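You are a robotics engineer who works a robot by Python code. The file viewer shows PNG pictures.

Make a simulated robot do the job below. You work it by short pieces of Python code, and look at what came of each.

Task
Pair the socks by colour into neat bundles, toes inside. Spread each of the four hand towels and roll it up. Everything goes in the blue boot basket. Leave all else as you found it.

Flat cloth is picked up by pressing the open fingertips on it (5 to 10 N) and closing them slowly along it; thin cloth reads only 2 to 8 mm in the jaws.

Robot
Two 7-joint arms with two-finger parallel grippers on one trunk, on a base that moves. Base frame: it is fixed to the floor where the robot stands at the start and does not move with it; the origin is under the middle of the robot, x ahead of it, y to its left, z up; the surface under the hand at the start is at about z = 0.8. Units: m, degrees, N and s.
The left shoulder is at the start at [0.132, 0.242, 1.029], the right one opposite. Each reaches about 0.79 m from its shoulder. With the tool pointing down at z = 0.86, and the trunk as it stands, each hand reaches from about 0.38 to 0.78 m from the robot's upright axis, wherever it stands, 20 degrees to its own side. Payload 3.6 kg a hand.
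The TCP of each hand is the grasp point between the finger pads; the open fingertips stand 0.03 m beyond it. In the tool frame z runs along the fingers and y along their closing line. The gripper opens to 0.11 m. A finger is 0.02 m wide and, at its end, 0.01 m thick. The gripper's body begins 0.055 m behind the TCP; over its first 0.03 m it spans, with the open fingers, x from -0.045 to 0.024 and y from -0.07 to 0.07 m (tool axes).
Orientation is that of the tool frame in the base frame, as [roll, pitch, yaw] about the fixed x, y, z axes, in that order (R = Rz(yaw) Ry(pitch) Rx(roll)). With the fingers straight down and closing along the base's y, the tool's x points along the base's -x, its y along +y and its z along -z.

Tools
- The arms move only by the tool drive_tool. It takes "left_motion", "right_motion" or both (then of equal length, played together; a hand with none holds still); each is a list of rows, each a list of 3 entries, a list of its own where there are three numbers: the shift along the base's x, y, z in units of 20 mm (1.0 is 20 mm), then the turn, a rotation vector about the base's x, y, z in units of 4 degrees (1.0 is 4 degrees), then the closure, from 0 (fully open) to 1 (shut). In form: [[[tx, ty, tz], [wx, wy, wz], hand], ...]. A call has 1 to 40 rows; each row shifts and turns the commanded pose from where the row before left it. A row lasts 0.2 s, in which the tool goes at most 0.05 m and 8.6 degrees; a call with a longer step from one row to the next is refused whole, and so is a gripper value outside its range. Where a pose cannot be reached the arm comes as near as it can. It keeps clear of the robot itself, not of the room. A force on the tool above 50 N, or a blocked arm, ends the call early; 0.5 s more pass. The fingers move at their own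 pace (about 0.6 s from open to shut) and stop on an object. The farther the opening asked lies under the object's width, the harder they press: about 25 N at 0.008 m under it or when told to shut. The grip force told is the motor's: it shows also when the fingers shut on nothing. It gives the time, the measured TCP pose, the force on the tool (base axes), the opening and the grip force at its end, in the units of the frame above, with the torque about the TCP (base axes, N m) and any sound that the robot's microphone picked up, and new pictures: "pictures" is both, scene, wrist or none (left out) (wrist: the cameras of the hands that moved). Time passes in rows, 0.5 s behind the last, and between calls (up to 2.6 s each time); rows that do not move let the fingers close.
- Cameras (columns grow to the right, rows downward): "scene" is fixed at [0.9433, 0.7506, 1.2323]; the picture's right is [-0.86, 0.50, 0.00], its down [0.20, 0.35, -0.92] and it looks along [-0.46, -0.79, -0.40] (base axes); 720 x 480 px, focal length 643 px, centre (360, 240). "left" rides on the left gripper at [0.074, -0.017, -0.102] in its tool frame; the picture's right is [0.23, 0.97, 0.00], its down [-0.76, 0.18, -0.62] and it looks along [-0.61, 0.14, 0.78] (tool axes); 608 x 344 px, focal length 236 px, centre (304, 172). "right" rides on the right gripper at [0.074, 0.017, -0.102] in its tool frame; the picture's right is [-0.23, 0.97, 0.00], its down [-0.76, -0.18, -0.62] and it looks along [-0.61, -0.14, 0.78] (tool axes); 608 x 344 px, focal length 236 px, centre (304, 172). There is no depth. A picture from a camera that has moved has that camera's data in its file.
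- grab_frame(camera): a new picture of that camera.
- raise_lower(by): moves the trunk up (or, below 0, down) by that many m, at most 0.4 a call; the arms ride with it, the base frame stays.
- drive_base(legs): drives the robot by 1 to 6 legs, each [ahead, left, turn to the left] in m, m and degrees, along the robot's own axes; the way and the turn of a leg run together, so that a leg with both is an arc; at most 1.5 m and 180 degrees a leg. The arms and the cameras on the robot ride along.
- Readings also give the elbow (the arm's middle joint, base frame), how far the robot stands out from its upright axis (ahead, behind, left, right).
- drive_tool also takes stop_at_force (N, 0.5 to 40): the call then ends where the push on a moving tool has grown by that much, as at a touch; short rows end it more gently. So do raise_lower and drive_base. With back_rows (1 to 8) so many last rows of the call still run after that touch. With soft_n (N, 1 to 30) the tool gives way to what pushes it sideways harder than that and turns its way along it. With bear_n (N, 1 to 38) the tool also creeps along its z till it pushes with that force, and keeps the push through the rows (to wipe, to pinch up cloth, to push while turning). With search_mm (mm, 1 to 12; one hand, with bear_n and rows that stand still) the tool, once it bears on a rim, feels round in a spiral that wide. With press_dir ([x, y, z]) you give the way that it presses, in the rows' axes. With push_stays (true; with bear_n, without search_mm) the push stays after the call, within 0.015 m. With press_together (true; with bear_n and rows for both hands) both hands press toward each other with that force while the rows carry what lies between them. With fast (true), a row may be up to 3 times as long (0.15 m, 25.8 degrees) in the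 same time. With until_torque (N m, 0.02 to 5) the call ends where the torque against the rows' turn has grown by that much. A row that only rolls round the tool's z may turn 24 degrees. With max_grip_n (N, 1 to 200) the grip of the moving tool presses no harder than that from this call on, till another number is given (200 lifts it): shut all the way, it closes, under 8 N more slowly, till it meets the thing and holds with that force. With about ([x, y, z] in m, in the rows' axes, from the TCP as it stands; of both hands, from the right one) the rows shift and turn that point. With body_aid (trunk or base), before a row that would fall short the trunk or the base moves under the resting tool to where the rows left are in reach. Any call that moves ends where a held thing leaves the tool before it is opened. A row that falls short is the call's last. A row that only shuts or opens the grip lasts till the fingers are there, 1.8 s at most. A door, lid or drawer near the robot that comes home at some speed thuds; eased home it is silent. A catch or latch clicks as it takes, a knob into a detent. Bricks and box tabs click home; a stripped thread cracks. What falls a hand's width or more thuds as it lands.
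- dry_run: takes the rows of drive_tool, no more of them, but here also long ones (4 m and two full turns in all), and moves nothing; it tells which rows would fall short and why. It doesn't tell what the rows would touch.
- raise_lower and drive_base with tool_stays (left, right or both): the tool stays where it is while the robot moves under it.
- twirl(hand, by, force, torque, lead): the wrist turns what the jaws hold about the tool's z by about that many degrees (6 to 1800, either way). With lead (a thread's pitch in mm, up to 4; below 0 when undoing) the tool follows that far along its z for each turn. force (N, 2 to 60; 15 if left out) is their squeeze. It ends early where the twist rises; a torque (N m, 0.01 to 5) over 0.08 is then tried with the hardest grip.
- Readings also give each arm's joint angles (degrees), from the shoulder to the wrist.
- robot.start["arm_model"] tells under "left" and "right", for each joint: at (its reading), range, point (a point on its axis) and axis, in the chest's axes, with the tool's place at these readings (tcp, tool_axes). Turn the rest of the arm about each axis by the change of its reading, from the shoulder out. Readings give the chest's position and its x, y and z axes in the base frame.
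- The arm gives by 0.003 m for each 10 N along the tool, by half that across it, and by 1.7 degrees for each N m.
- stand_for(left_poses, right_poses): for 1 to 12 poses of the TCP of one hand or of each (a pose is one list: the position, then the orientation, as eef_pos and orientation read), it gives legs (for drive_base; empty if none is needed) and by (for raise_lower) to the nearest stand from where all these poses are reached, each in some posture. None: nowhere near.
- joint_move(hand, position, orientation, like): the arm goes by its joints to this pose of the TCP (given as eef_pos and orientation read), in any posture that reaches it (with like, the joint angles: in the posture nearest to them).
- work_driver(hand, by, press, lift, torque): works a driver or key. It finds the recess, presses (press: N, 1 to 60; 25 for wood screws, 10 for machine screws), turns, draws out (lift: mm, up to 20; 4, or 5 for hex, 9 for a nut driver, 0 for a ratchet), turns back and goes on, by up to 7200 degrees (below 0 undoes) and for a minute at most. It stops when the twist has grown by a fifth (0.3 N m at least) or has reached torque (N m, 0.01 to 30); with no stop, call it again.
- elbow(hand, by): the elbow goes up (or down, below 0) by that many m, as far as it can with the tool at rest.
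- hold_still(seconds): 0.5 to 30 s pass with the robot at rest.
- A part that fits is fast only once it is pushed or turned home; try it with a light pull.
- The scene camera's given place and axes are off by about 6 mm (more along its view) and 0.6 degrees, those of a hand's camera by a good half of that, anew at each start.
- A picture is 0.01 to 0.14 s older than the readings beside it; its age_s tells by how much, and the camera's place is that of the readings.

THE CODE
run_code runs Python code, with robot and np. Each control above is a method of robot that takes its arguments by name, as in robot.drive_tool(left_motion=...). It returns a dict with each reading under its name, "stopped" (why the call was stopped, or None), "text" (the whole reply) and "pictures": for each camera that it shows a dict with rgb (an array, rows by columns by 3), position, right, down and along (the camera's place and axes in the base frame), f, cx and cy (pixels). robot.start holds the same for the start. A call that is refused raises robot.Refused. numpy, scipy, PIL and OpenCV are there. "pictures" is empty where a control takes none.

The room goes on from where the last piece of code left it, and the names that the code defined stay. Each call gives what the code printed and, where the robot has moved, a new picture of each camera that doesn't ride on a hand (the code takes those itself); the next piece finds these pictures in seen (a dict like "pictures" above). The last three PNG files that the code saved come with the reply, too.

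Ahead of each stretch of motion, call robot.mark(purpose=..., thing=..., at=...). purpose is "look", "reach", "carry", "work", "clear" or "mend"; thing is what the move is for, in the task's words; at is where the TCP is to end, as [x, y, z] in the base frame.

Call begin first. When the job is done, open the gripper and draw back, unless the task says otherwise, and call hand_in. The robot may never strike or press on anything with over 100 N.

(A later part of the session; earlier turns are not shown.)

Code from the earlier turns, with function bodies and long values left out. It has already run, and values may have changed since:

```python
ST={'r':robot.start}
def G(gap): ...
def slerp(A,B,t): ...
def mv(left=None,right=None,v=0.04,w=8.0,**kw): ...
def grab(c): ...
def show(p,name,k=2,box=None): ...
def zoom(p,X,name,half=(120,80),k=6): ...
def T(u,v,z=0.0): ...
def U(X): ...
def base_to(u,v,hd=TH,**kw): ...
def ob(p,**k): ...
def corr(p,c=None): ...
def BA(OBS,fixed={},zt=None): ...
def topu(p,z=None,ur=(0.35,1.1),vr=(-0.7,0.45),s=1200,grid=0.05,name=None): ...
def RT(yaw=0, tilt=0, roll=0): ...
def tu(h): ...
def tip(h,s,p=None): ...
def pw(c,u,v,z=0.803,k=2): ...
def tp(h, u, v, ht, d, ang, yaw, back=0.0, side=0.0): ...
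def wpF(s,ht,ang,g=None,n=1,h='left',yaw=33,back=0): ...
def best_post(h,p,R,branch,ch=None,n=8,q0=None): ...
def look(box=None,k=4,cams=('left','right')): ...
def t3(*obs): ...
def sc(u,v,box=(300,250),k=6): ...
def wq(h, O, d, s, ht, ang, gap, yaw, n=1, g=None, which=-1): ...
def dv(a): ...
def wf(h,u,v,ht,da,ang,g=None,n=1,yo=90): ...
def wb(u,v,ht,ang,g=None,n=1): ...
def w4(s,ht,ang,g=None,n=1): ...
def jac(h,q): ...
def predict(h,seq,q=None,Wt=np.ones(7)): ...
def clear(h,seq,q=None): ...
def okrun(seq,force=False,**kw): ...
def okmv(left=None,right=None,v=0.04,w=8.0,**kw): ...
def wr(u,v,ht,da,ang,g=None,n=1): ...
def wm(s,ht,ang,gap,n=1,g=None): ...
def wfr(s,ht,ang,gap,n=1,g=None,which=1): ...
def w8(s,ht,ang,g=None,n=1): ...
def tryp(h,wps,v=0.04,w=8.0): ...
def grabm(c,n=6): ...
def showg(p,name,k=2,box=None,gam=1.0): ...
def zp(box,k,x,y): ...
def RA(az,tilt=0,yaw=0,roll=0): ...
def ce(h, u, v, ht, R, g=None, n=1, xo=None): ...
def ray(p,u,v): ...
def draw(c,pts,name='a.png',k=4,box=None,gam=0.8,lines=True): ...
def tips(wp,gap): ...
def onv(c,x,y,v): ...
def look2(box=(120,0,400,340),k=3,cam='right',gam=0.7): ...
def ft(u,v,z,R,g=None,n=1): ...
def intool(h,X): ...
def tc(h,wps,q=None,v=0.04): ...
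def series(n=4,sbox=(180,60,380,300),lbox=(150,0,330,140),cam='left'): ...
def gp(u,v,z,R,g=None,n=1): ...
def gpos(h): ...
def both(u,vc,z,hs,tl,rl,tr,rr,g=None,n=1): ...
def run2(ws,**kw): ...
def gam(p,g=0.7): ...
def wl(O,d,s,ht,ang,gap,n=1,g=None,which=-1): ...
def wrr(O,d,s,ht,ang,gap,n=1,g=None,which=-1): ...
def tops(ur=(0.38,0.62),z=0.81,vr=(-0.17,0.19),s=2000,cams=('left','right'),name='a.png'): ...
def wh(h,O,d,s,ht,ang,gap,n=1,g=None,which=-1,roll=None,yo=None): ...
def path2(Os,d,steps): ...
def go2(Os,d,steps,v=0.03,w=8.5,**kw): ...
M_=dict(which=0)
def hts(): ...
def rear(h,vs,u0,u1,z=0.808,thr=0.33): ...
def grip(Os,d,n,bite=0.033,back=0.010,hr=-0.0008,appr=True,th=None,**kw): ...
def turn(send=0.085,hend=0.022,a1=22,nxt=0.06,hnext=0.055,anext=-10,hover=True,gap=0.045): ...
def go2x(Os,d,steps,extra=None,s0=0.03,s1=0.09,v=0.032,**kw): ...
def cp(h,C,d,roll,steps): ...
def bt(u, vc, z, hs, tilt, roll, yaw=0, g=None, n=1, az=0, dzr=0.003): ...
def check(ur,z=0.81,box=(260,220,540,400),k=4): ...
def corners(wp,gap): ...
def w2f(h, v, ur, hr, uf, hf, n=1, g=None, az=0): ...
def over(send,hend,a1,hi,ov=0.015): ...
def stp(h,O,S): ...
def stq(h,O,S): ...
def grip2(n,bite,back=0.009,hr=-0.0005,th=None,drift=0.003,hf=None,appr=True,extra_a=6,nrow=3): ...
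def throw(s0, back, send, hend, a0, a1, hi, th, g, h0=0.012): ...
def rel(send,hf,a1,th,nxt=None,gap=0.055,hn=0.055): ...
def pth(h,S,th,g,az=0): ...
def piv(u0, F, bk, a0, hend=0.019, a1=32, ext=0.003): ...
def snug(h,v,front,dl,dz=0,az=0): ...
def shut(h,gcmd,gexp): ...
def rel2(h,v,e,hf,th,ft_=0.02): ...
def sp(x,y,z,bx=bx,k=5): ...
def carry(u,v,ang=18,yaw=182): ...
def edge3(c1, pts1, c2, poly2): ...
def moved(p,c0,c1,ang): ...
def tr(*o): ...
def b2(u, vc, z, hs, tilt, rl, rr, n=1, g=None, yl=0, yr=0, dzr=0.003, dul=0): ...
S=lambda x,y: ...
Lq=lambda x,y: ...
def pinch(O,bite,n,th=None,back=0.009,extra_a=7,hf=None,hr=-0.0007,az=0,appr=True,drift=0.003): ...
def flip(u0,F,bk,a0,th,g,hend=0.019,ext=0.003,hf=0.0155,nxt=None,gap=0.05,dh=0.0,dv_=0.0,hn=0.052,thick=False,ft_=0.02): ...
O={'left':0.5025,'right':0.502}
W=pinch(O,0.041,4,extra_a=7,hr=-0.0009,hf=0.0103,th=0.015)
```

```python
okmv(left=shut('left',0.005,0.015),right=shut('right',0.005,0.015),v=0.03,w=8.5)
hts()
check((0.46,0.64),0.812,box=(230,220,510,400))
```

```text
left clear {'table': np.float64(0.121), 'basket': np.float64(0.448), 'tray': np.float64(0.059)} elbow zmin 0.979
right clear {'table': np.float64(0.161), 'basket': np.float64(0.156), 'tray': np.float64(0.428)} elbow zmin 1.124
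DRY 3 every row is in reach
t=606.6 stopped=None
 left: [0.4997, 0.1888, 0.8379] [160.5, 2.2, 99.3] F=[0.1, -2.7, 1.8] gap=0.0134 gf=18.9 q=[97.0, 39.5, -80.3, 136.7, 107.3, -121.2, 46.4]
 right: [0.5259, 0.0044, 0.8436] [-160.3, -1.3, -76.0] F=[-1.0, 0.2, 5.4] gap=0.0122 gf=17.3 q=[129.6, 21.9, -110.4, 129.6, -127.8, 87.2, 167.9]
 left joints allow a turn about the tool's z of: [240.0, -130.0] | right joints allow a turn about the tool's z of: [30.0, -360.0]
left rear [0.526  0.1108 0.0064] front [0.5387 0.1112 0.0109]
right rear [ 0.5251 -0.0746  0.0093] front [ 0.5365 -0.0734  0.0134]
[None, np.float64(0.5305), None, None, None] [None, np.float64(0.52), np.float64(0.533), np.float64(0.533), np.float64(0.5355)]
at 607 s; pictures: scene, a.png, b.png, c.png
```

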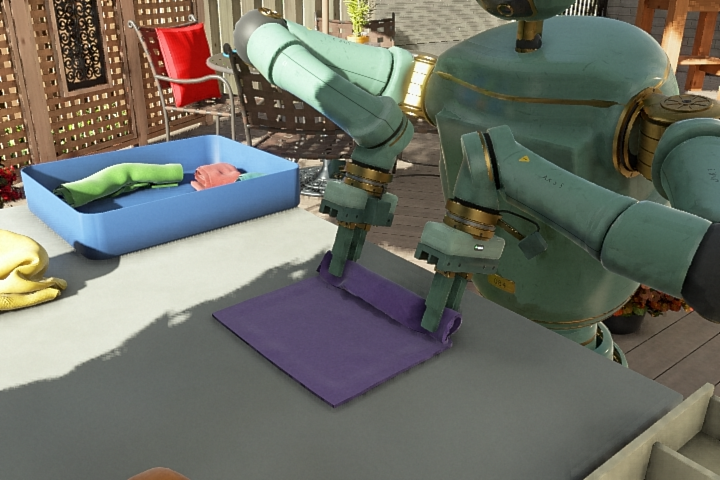

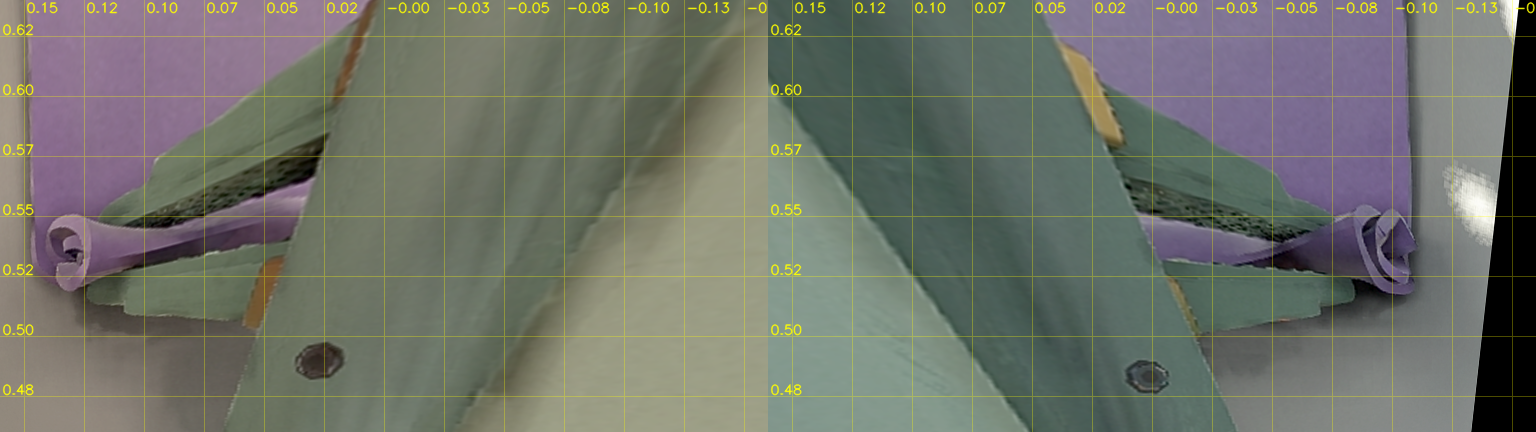

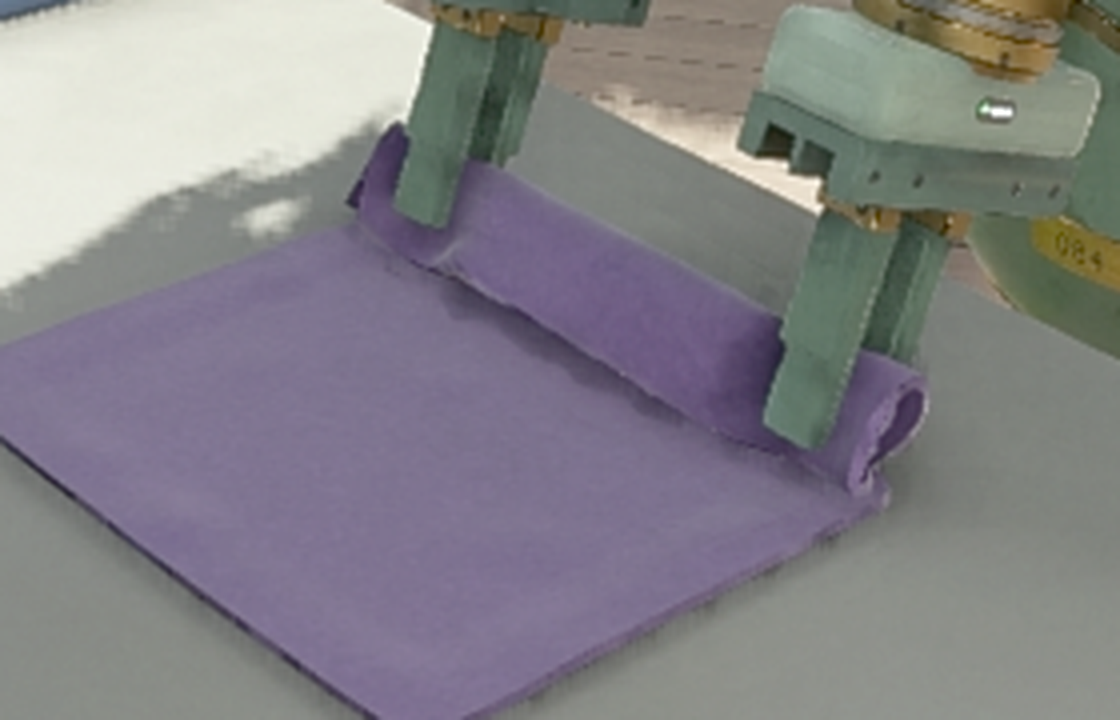

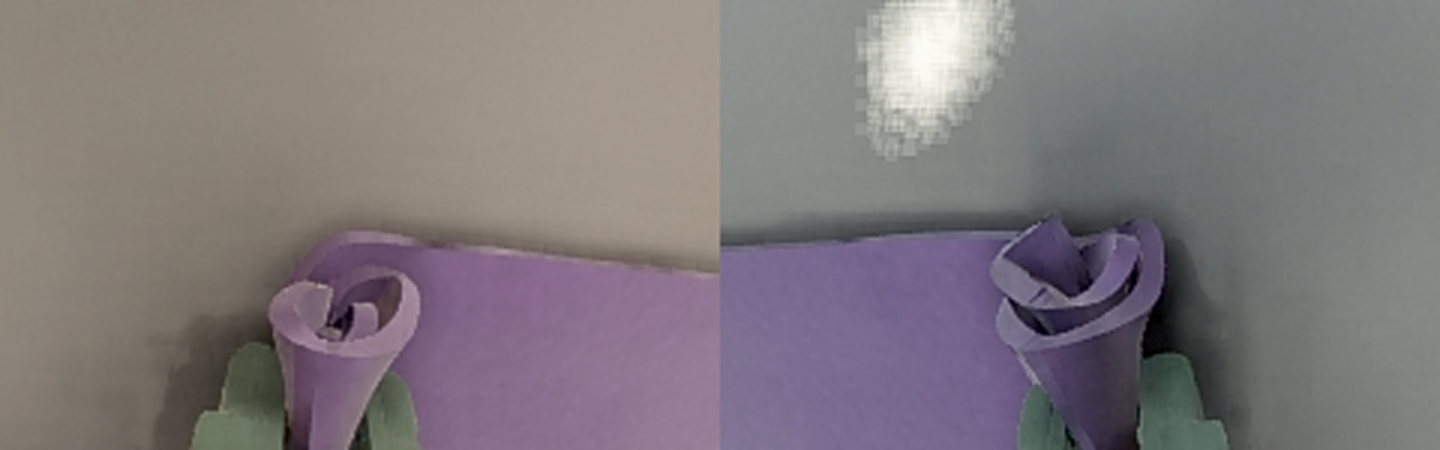

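```python
W=flip({'left':0.5323,'right':0.531},{'left':0.553,'right':0.553},{'left':0.044,'right':0.044},-19.5,0.013,G(0.005),hend=0.0215,ext=0.002,nxt=0.006,gap=0.05,dv_=0.002,hf=0.0115,hn=0.048,thick=True,ft_=0.018)
okmv(left=W['left'],right=W['right'],v=0.03,w=8.5)
check((0.46,0.64),0.814,box=(230,220,510,400))
```

```text
left clear {'table': np.float64(0.129), 'basket': np.float64(0.448), 'tray': np.float64(0.066)} elbow zmin 0.986
right clear {'table': np.float64(0.149), 'basket': np.float64(0.135), 'tray': np.float64(0.422)} elbow zmin 1.076
DRY 23 every row is in reach
t=611.8 stopped=None
 left: [0.4889, 0.1908, 0.8897] [167.9, 2.0, 99.6] F=[0.1, -0.1, -0.5] gap=0.0498 gf=0.0 q=[108.0, 39.9, -78.3, 133.4, 126.4, -120.6, 45.2]
 right: [0.5176, 0.0035, 0.8912] [-168.1, -0.9, -76.7] F=[0.0, -0.2, 0.2] gap=0.0491 gf=0.1 q=[133.7, 24.0, -104.0, 125.5, -111.8, 90.6, 157.5]
 left joints allow a turn about the tool's z of: [240.0, -170.0] | right joints allow a turn about the tool's z of: [50.0, -330.0]
[np.float64(0.505), np.float64(0.511), np.float64(0.505), np.float64(0.505), np.float64(0.505)] [None, np.float64(0.517), np.float64(0.5095), np.float64(0.5085), np.float64(0.508)]
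at 612 s; pictures: scene, a.png, b.png, c.png
```

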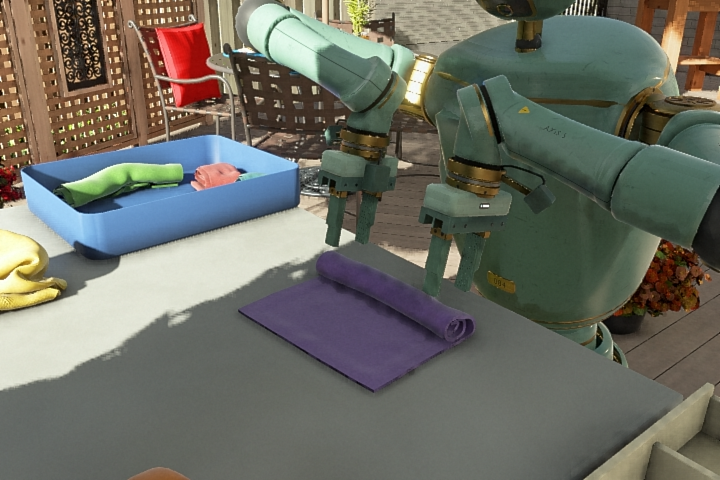

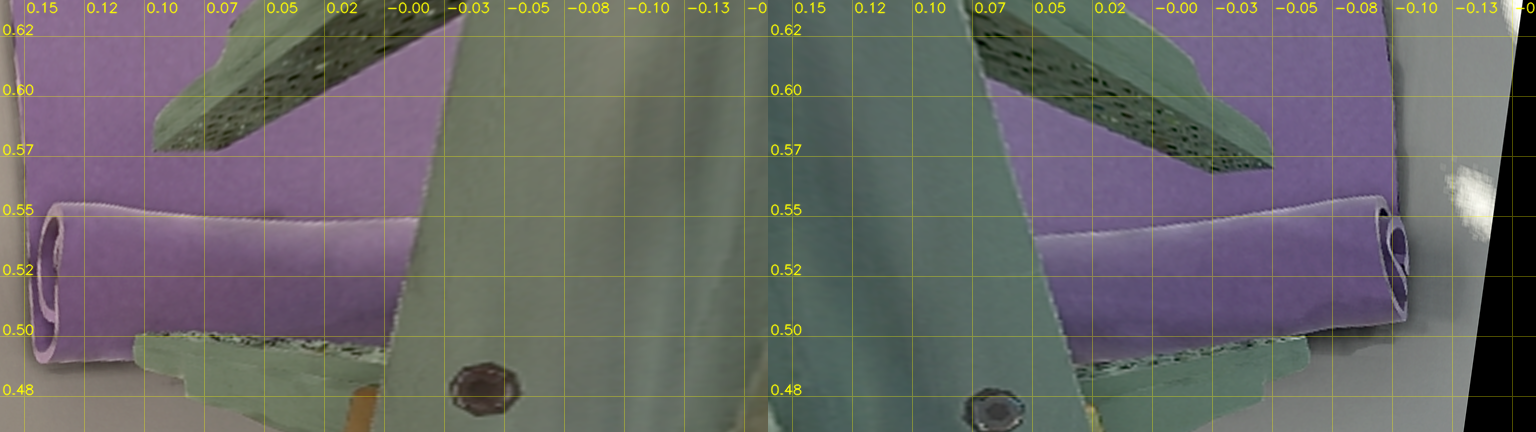

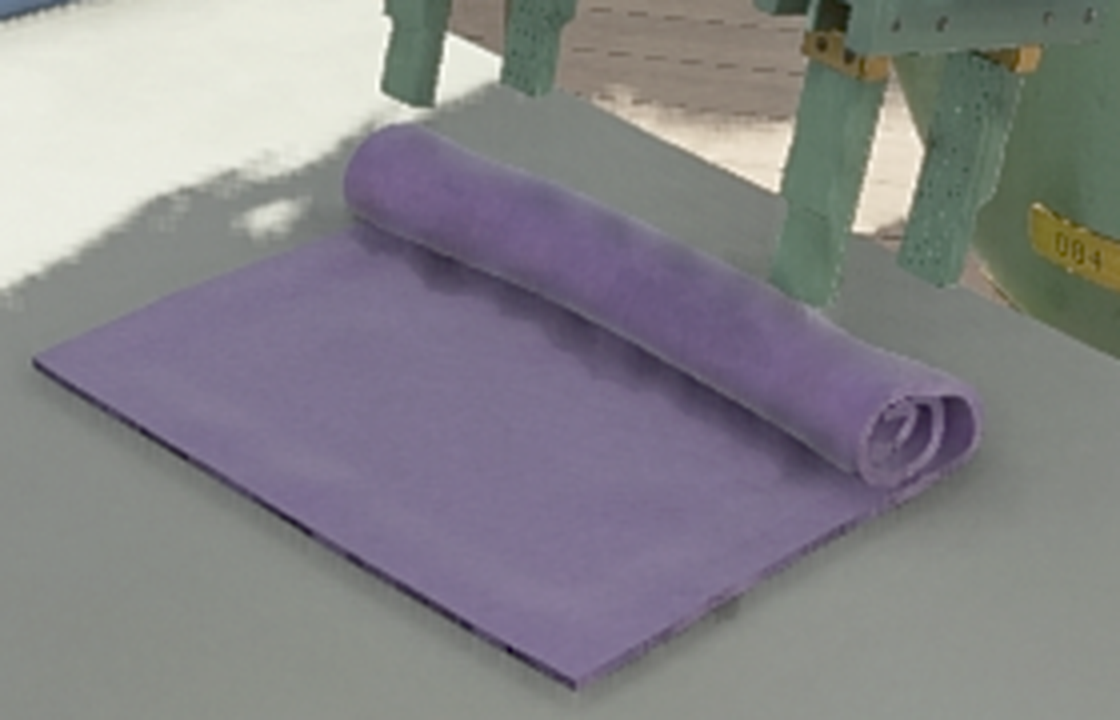

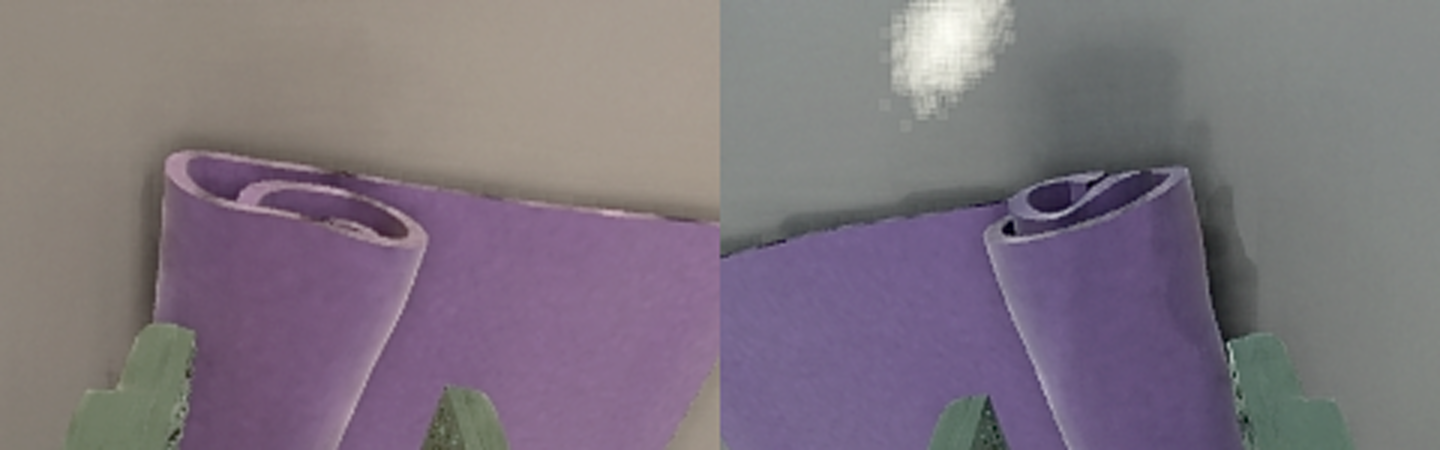

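```python
Wl=snug('left',0.112,0.551,0.022)
Wl+=[w2f('left',0.113,0.545,0.02,0.574,0.018,1),w2f('left',0.114,0.53,0.046,0.568,0.048,2)]+path2({'left':(0,0.114)},dv(0),[(0.508,0.056,-12,0.05,2,M_)])['left']
okmv(left=Wl,v=0.03,w=8.5)
check((0.44,0.62),0.814,box=(230,220,510,400))
```

```text
left clear {'table': np.float64(0.126), 'basket': np.float64(0.45), 'tray': np.float64(0.065)} elbow zmin 0.985
DRY 18 every row is in reach
t=615.9 stopped=None
 left: [0.4793, 0.1898, 0.8868] [168.0, 2.6, 99.7] F=[0.0, -0.3, -0.2] gap=0.0502 gf=0.1 q=[107.5, 40.4, -78.0, 135.7, 126.1, -120.0, 46.7]
 left joints allow a turn about the tool's z of: [240.0, -160.0]
[np.float64(0.466), np.float64(0.465), np.float64(0.466), np.float64(0.494), np.float64(0.494)] [None, np.float64(0.477), np.float64(0.476), np.float64(0.4755), np.float64(0.4745)]
at 616 s; pictures: scene, a.png, b.png, c.png
```

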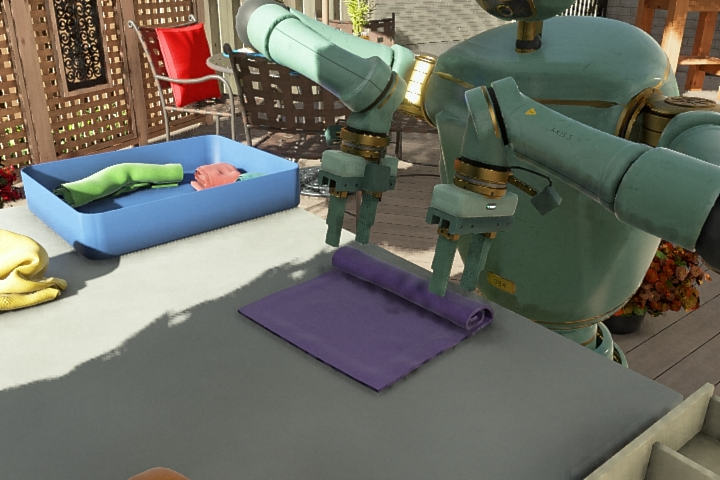

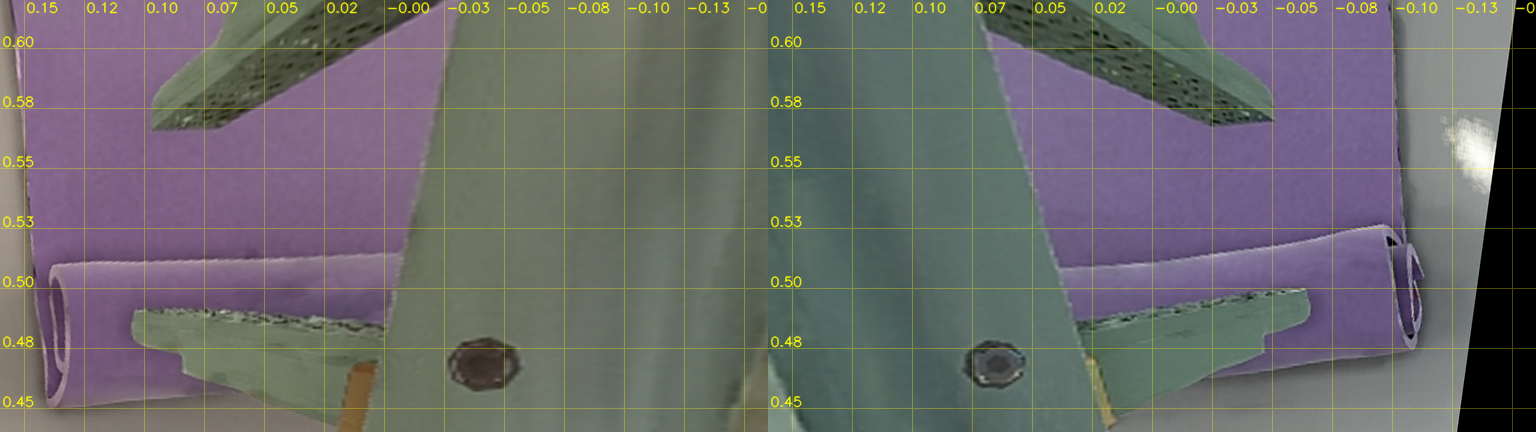

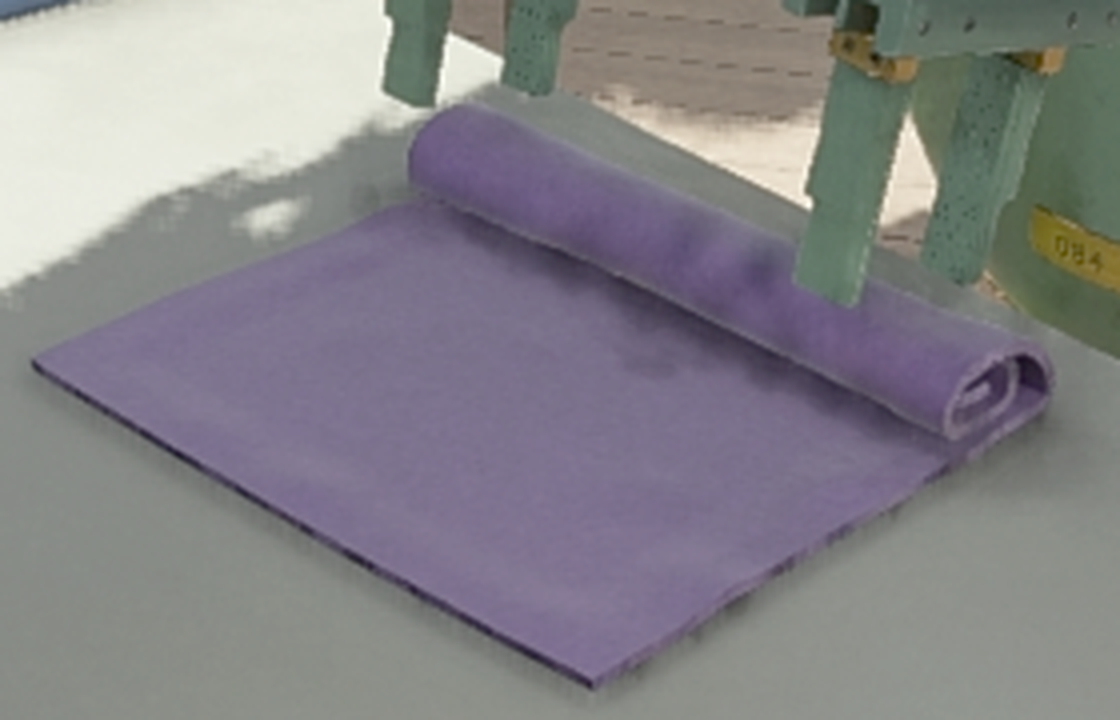

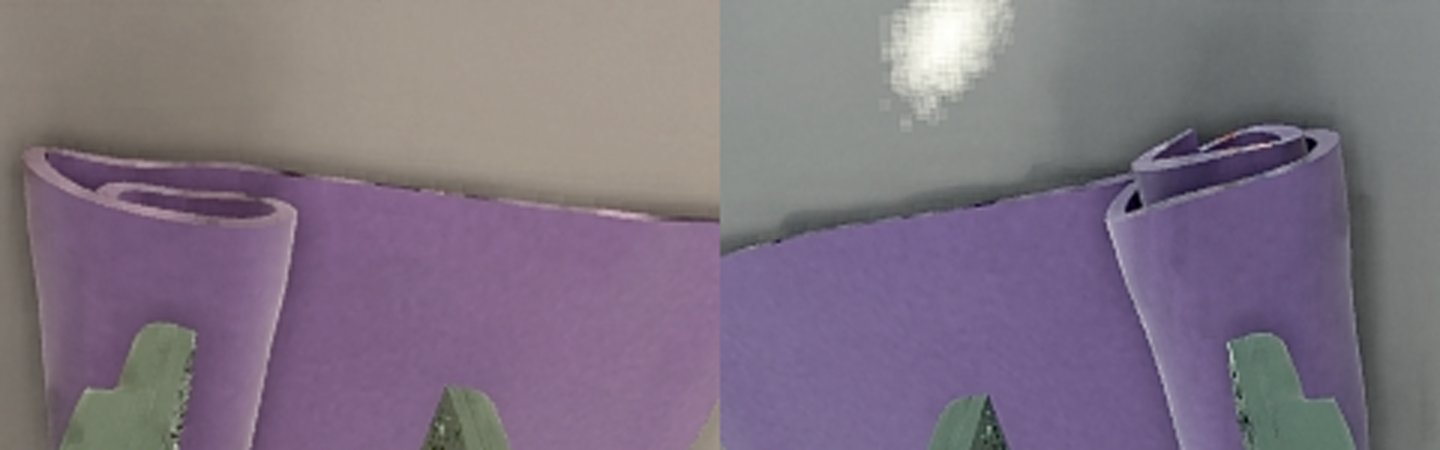

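```python
VV={'left':0.110,'right':-0.078}
ROLL={'left':4,'right':0}; YO={'left':-86,'right':97}
O={'left':0.452,'right':0.4725}
W=pinch(O,{'left':0.046,'right':0.039},4,extra_a=5,hr=-0.0009,hf=0.0103,th=0.015)
for h in W: W[h][0]=W[h][0][:3]+(3,)
tc('left',W['left']); tc('right',W['right'])
okmv(left=W['left'],right=W['right'],v=0.03,w=8.5)
if ST['r']['stopped']: okmv(left=shut('left',0.005,0.015),right=shut('right',0.005,0.015),v=0.03,w=8.5)
hts()
check((0.43,0.61),0.812,box=(250,210,530,390))
```

```text
{'table': 0.155, 'basket': 0.427, 'tray': 0.096} ez 1.015 q [ 107.   34.  -90.  141.  116. -124.   62.] err 0.0
{'table': 0.161, 'basket': 0.154, 'tray': 0.43} ez 1.122 q [ 130.   21. -110.  134. -127.   88.  171.] err 0.0
left clear {'table': np.float64(0.155), 'basket': np.float64(0.427), 'tray': np.float64(0.096)} elbow zmin 1.015
right clear {'table': np.float64(0.161), 'basket': np.float64(0.154), 'tray': np.float64(0.43)} elbow zmin 1.122
DRY 13 every row is in reach
t=619.2 stopped=None
 left: [0.4567, 0.1773, 0.8398] [163.2, -2.8, 102.5] F=[-0.6, -1.1, 3.0] gap=0.0134 gf=22.6 q=[107.0, 33.7, -89.6, 140.8, 116.9, -123.3, 62.4]
 right: [0.4973, -0.0027, 0.8437] [-161.8, -2.4, -74.7] F=[-0.4, 1.6, 5.1] gap=0.0126 gf=15.6 q=[128.2, 21.7, -107.7, 134.1, -128.5, 91.9, 168.7]
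 left joints allow a turn about the tool's z of: [250.0, -120.0] | right joints allow a turn about the tool's z of: [30.0, -360.0]
left rear [0.4802 0.1087 0.0082] front [0.493  0.1093 0.012 ]
right rear [ 0.4948 -0.0779  0.0093] front [ 0.5067 -0.0763  0.0132]
[np.float64(0.4865), np.float64(0.4885), np.float64(0.4885), np.float64(0.4915), np.float64(0.494)] [np.float64(0.5), np.float64(0.507), np.float64(0.526), np.float64(0.502), np.float64(0.5005)]
at 619 s; pictures: scene, a.png, b.png, c.png
```

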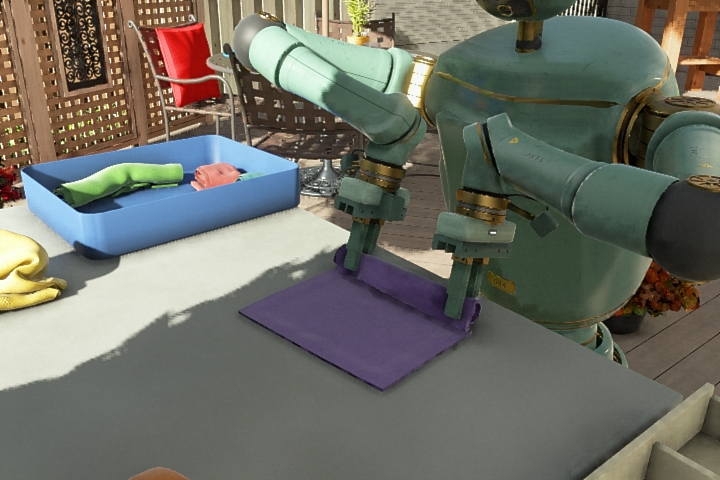

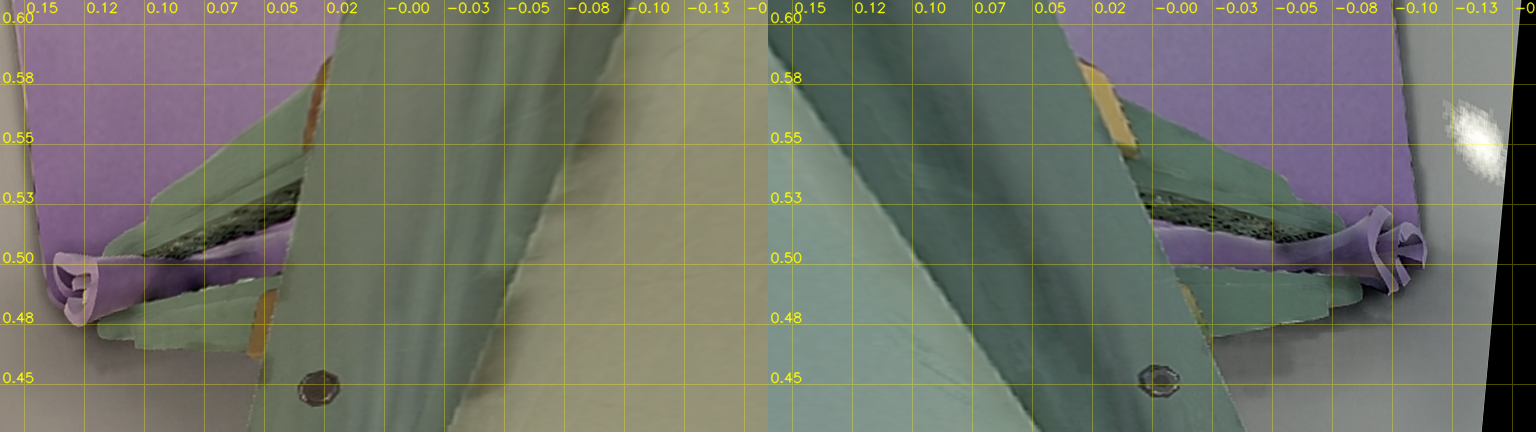

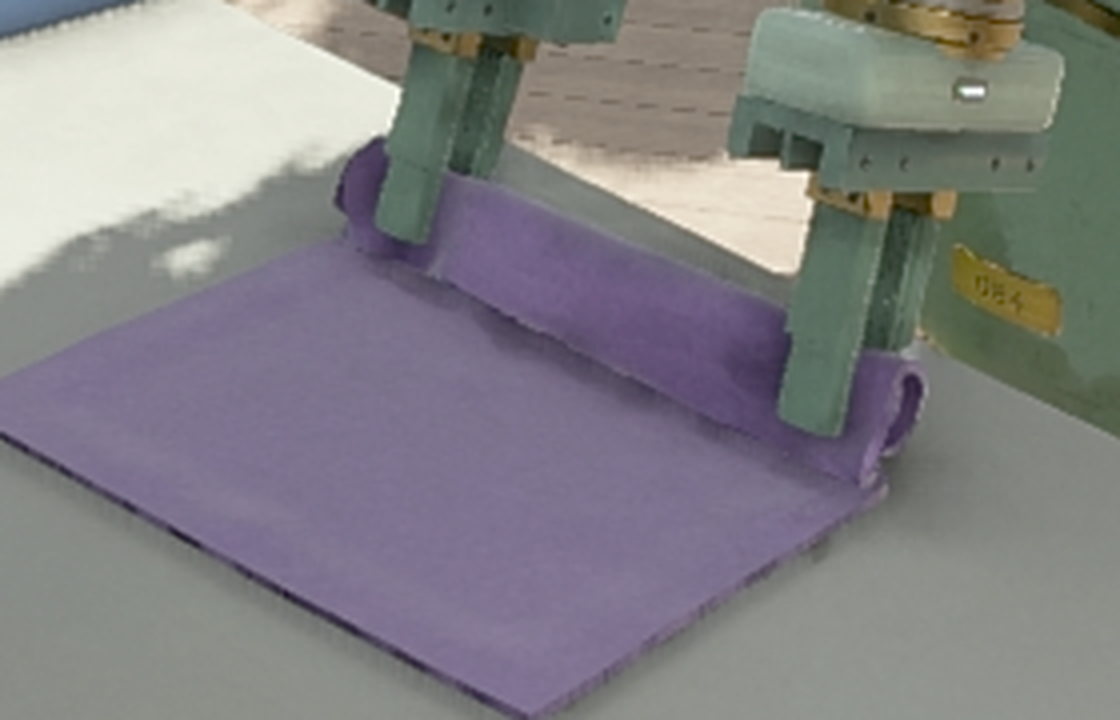

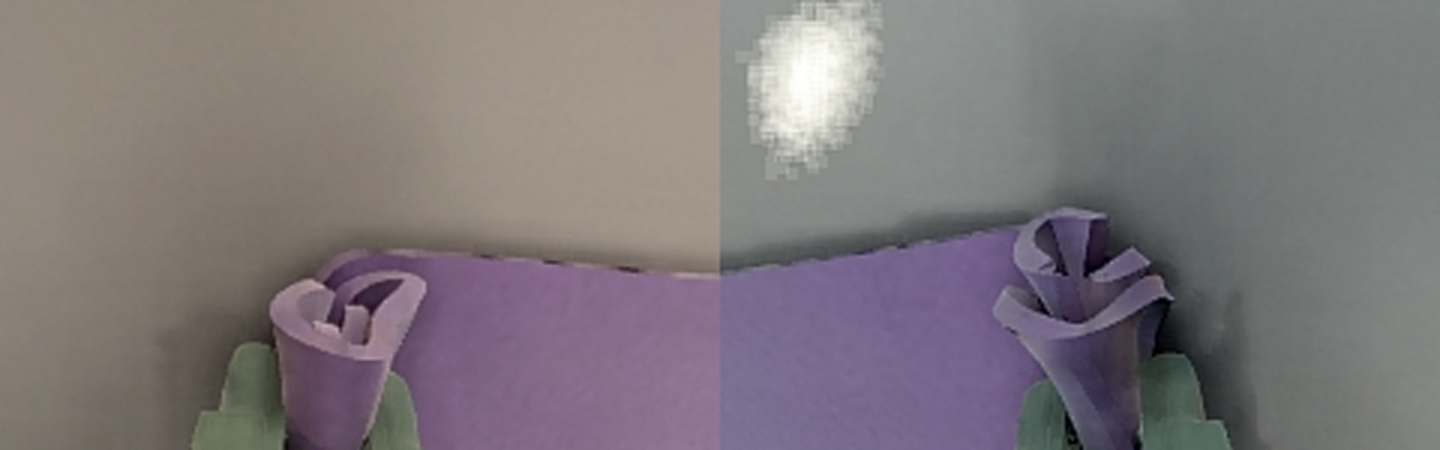

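```python
ROLL={'left':0,'right':0}; YO={'left':-86,'right':96}
VV={'left':0.109,'right':-0.077}
W=flip({'left':0.4866,'right':0.5008},{'left':0.504,'right':0.523},{'left':0.008,'right':0.012},-17,0.013,G(0.005),hend=0.0215,ext=0.001,nxt=0.008,gap=0.05,dv_=0.002,hf=0.0115,hn=0.048,thick=True,ft_=0.016)
okmv(left=W['left'],right=W['right'],v=0.03,w=8.5)
check((0.45,0.63),0.814,box=(230,220,510,400))
```

```text
left clear {'table': np.float64(0.145), 'basket': np.float64(0.436), 'tray': np.float64(0.085)} elbow zmin 1.005
right clear {'table': np.float64(0.149), 'basket': np.float64(0.131), 'tray': np.float64(0.424)} elbow zmin 1.07
DRY 23 every row is in reach
t=624.6 stopped=None
 left: [0.4768, 0.1848, 0.89] [168.0, 0.4, 102.3] F=[0.2, 0.0, -0.5] gap=0.0496 gf=0.0 q=[111.5, 37.9, -81.8, 134.9, 127.9, -120.3, 51.5]
 right: [0.5201, 0.0023, 0.8914] [-168.2, -1.3, -75.6] F=[0.2, 0.0, 0.1] gap=0.0496 gf=0.1 q=[131.9, 24.5, -102.5, 125.1, -113.5, 93.0, 154.9]
 left joints allow a turn about the tool's z of: [250.0, -160.0] | right joints allow a turn about the tool's z of: [50.0, -330.0]
[np.float64(0.45), np.float64(0.453), np.float64(0.456), np.float64(0.4595), np.float64(0.493)] [np.float64(0.4955), np.float64(0.4935), np.float64(0.491), np.float64(0.489), np.float64(0.486)]
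at 625 s; pictures: scene, a.png, b.png, c.png
```

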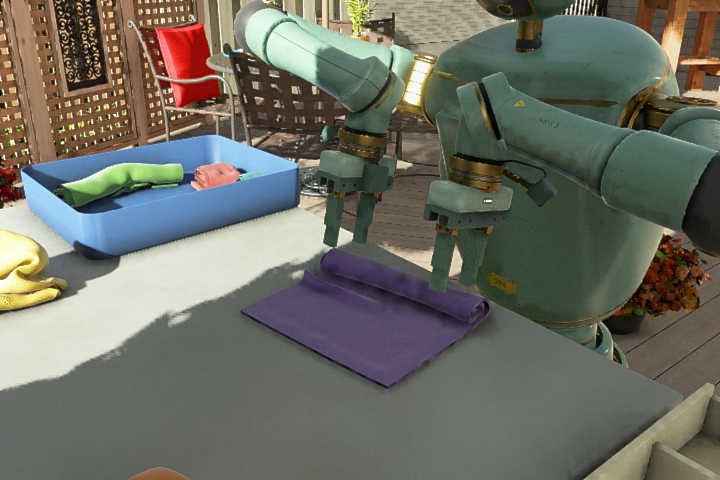

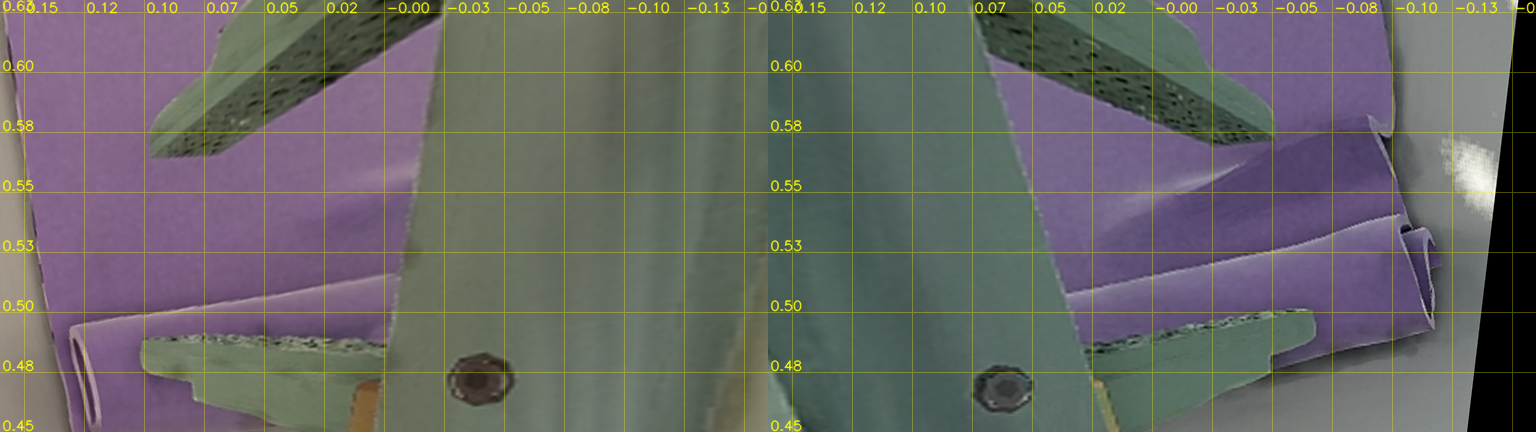

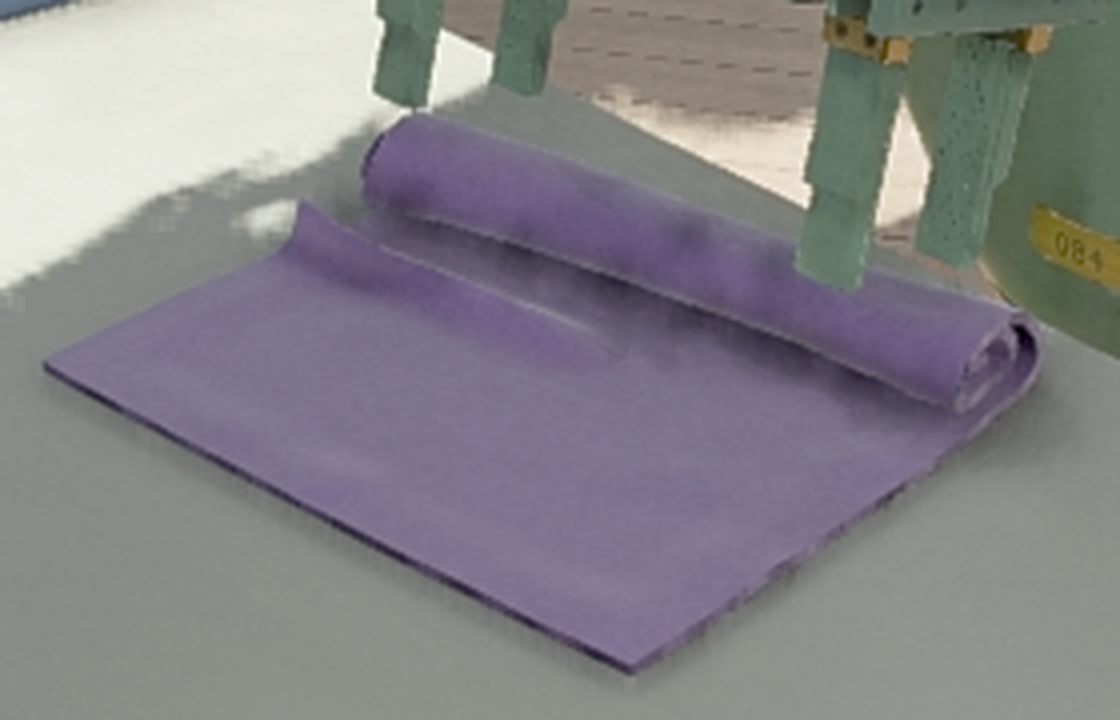

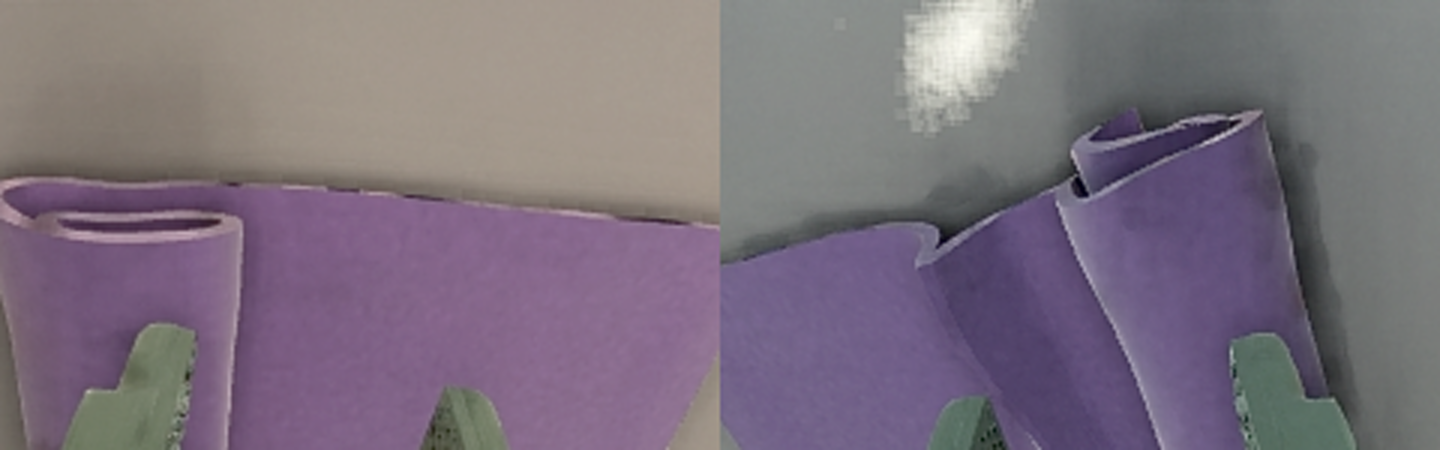

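```python
tops((0.40,0.58),0.816,(-0.16,0.16),2400)
print(rear('left',[0.11,0.10,0.09],0.41,0.5,0.814),rear('right',[-0.09,-0.08,-0.07],0.41,0.55,0.814))
VV={'left':0.098,'right':-0.083}
ROLL={'left':8,'right':0}; YO={'left':-82,'right':100}
O={'left':0.441,'right':0.486}
W=pinch(O,{'left':0.046,'right':0.038},4,extra_a=5,hr=-0.0009,hf=0.0100,th=0.015,az=9)
for h in W: W[h][0]=W[h][0][:3]+(3,)
tc('left',W['left']); tc('right',W['right'])
```

```text
[np.float64(0.4515), np.float64(0.4535), np.float64(0.4575)] [np.float64(0.4905), np.float64(0.4885), np.float64(0.485)]
{'table': 0.158, 'basket': 0.397, 'tray': 0.131} ez 1.051 q [ 115.   26.  -97.  138.  122. -121.   79.] err 0.0
{'table': 0.161, 'basket': 0.149, 'tray': 0.441} ez 1.112 q [ 128.   25. -109.  133. -128.   86.  156.] err 0.0
at 625 s; pictures: a.png
```

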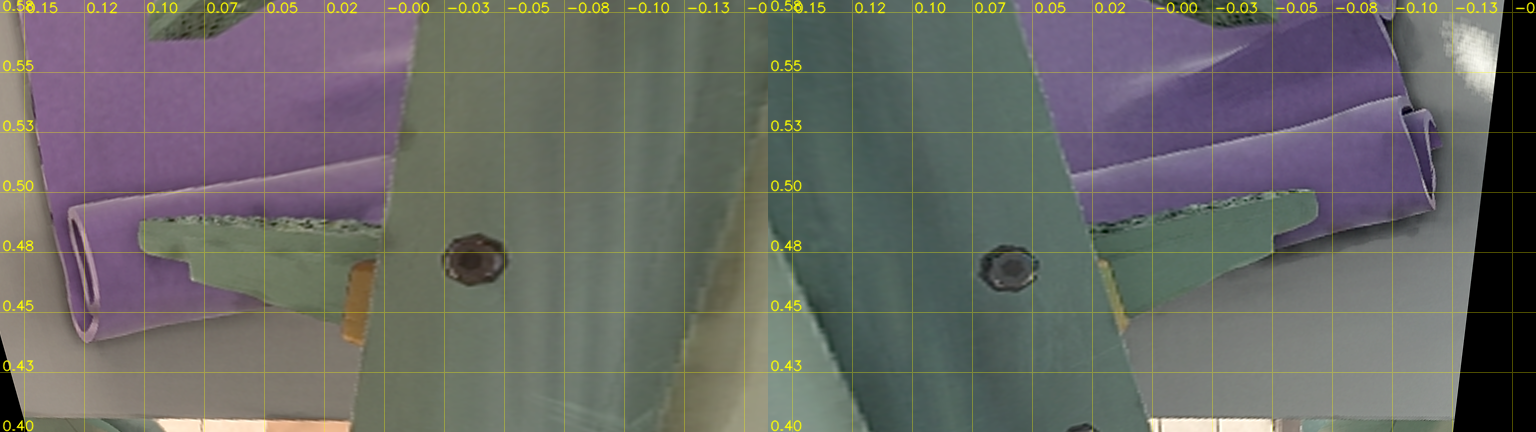

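```python
VV={'left':0.092,'right':-0.087}
ROLL={'left':6,'right':0}; YO={'left':-89,'right':91}
O={'left':0.443,'right':0.4875}
W=pinch(O,{'left':0.044,'right':0.036},4,extra_a=6,hr=-0.0009,hf=0.0100,th=0.015,az=10)
for h in W: W[h][0]=W[h][0][:3]+(3,)
okmv(left=W['left'],right=W['right'],v=0.03,w=8.5)
if ST['r']['stopped']: okmv(left=shut('left',0.005,0.015),right=shut('right',0.005,0.015),v=0.03,w=8.5)
hts()
check((0.42,0.60),0.812,box=(250,210,530,390))
```

```text
left clear {'table': np.float64(0.157), 'basket': np.float64(0.397), 'tray': np.float64(0.127)} elbow zmin 1.042
right clear {'table': np.float64(0.159), 'basket': np.float64(0.145), 'tray': np.float64(0.446)} elbow zmin 1.108
DRY 13 every row is in reach
t=627.9 stopped=None
 left: [0.4485, 0.1613, 0.8398] [162.0, -5.7, 109.6] F=[0.0, -2.2, 6.7] gap=0.0132 gf=21.8 q=[114.2, 25.8, -96.4, 138.9, 120.4, -121.6, 74.9]
 right: [0.509, -0.0079, 0.8421] [-160.0, -0.2, -70.4] F=[0.4, 0.9, 6.9] gap=0.0128 gf=19.7 q=[127.1, 26.2, -108.3, 135.3, -131.5, 88.2, 164.5]
 left joints allow a turn about the tool's z of: [270.0, -110.0] | right joints allow a turn about the tool's z of: [40.0, -360.0]
left rear [0.4699 0.096  0.0084] front [0.4823 0.098  0.0124]
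right rear [ 0.5063 -0.0832  0.0077] front [ 0.5181 -0.0809  0.0121]
[np.float64(0.4685), np.float64(0.478), np.float64(0.4775), np.float64(0.48), np.float64(0.484)] [np.float64(0.514), np.float64(0.5165), np.float64(0.513), np.float64(0.5135), np.float64(0.509)]
at 628 s; pictures: scene, a.png, b.png, c.png
```

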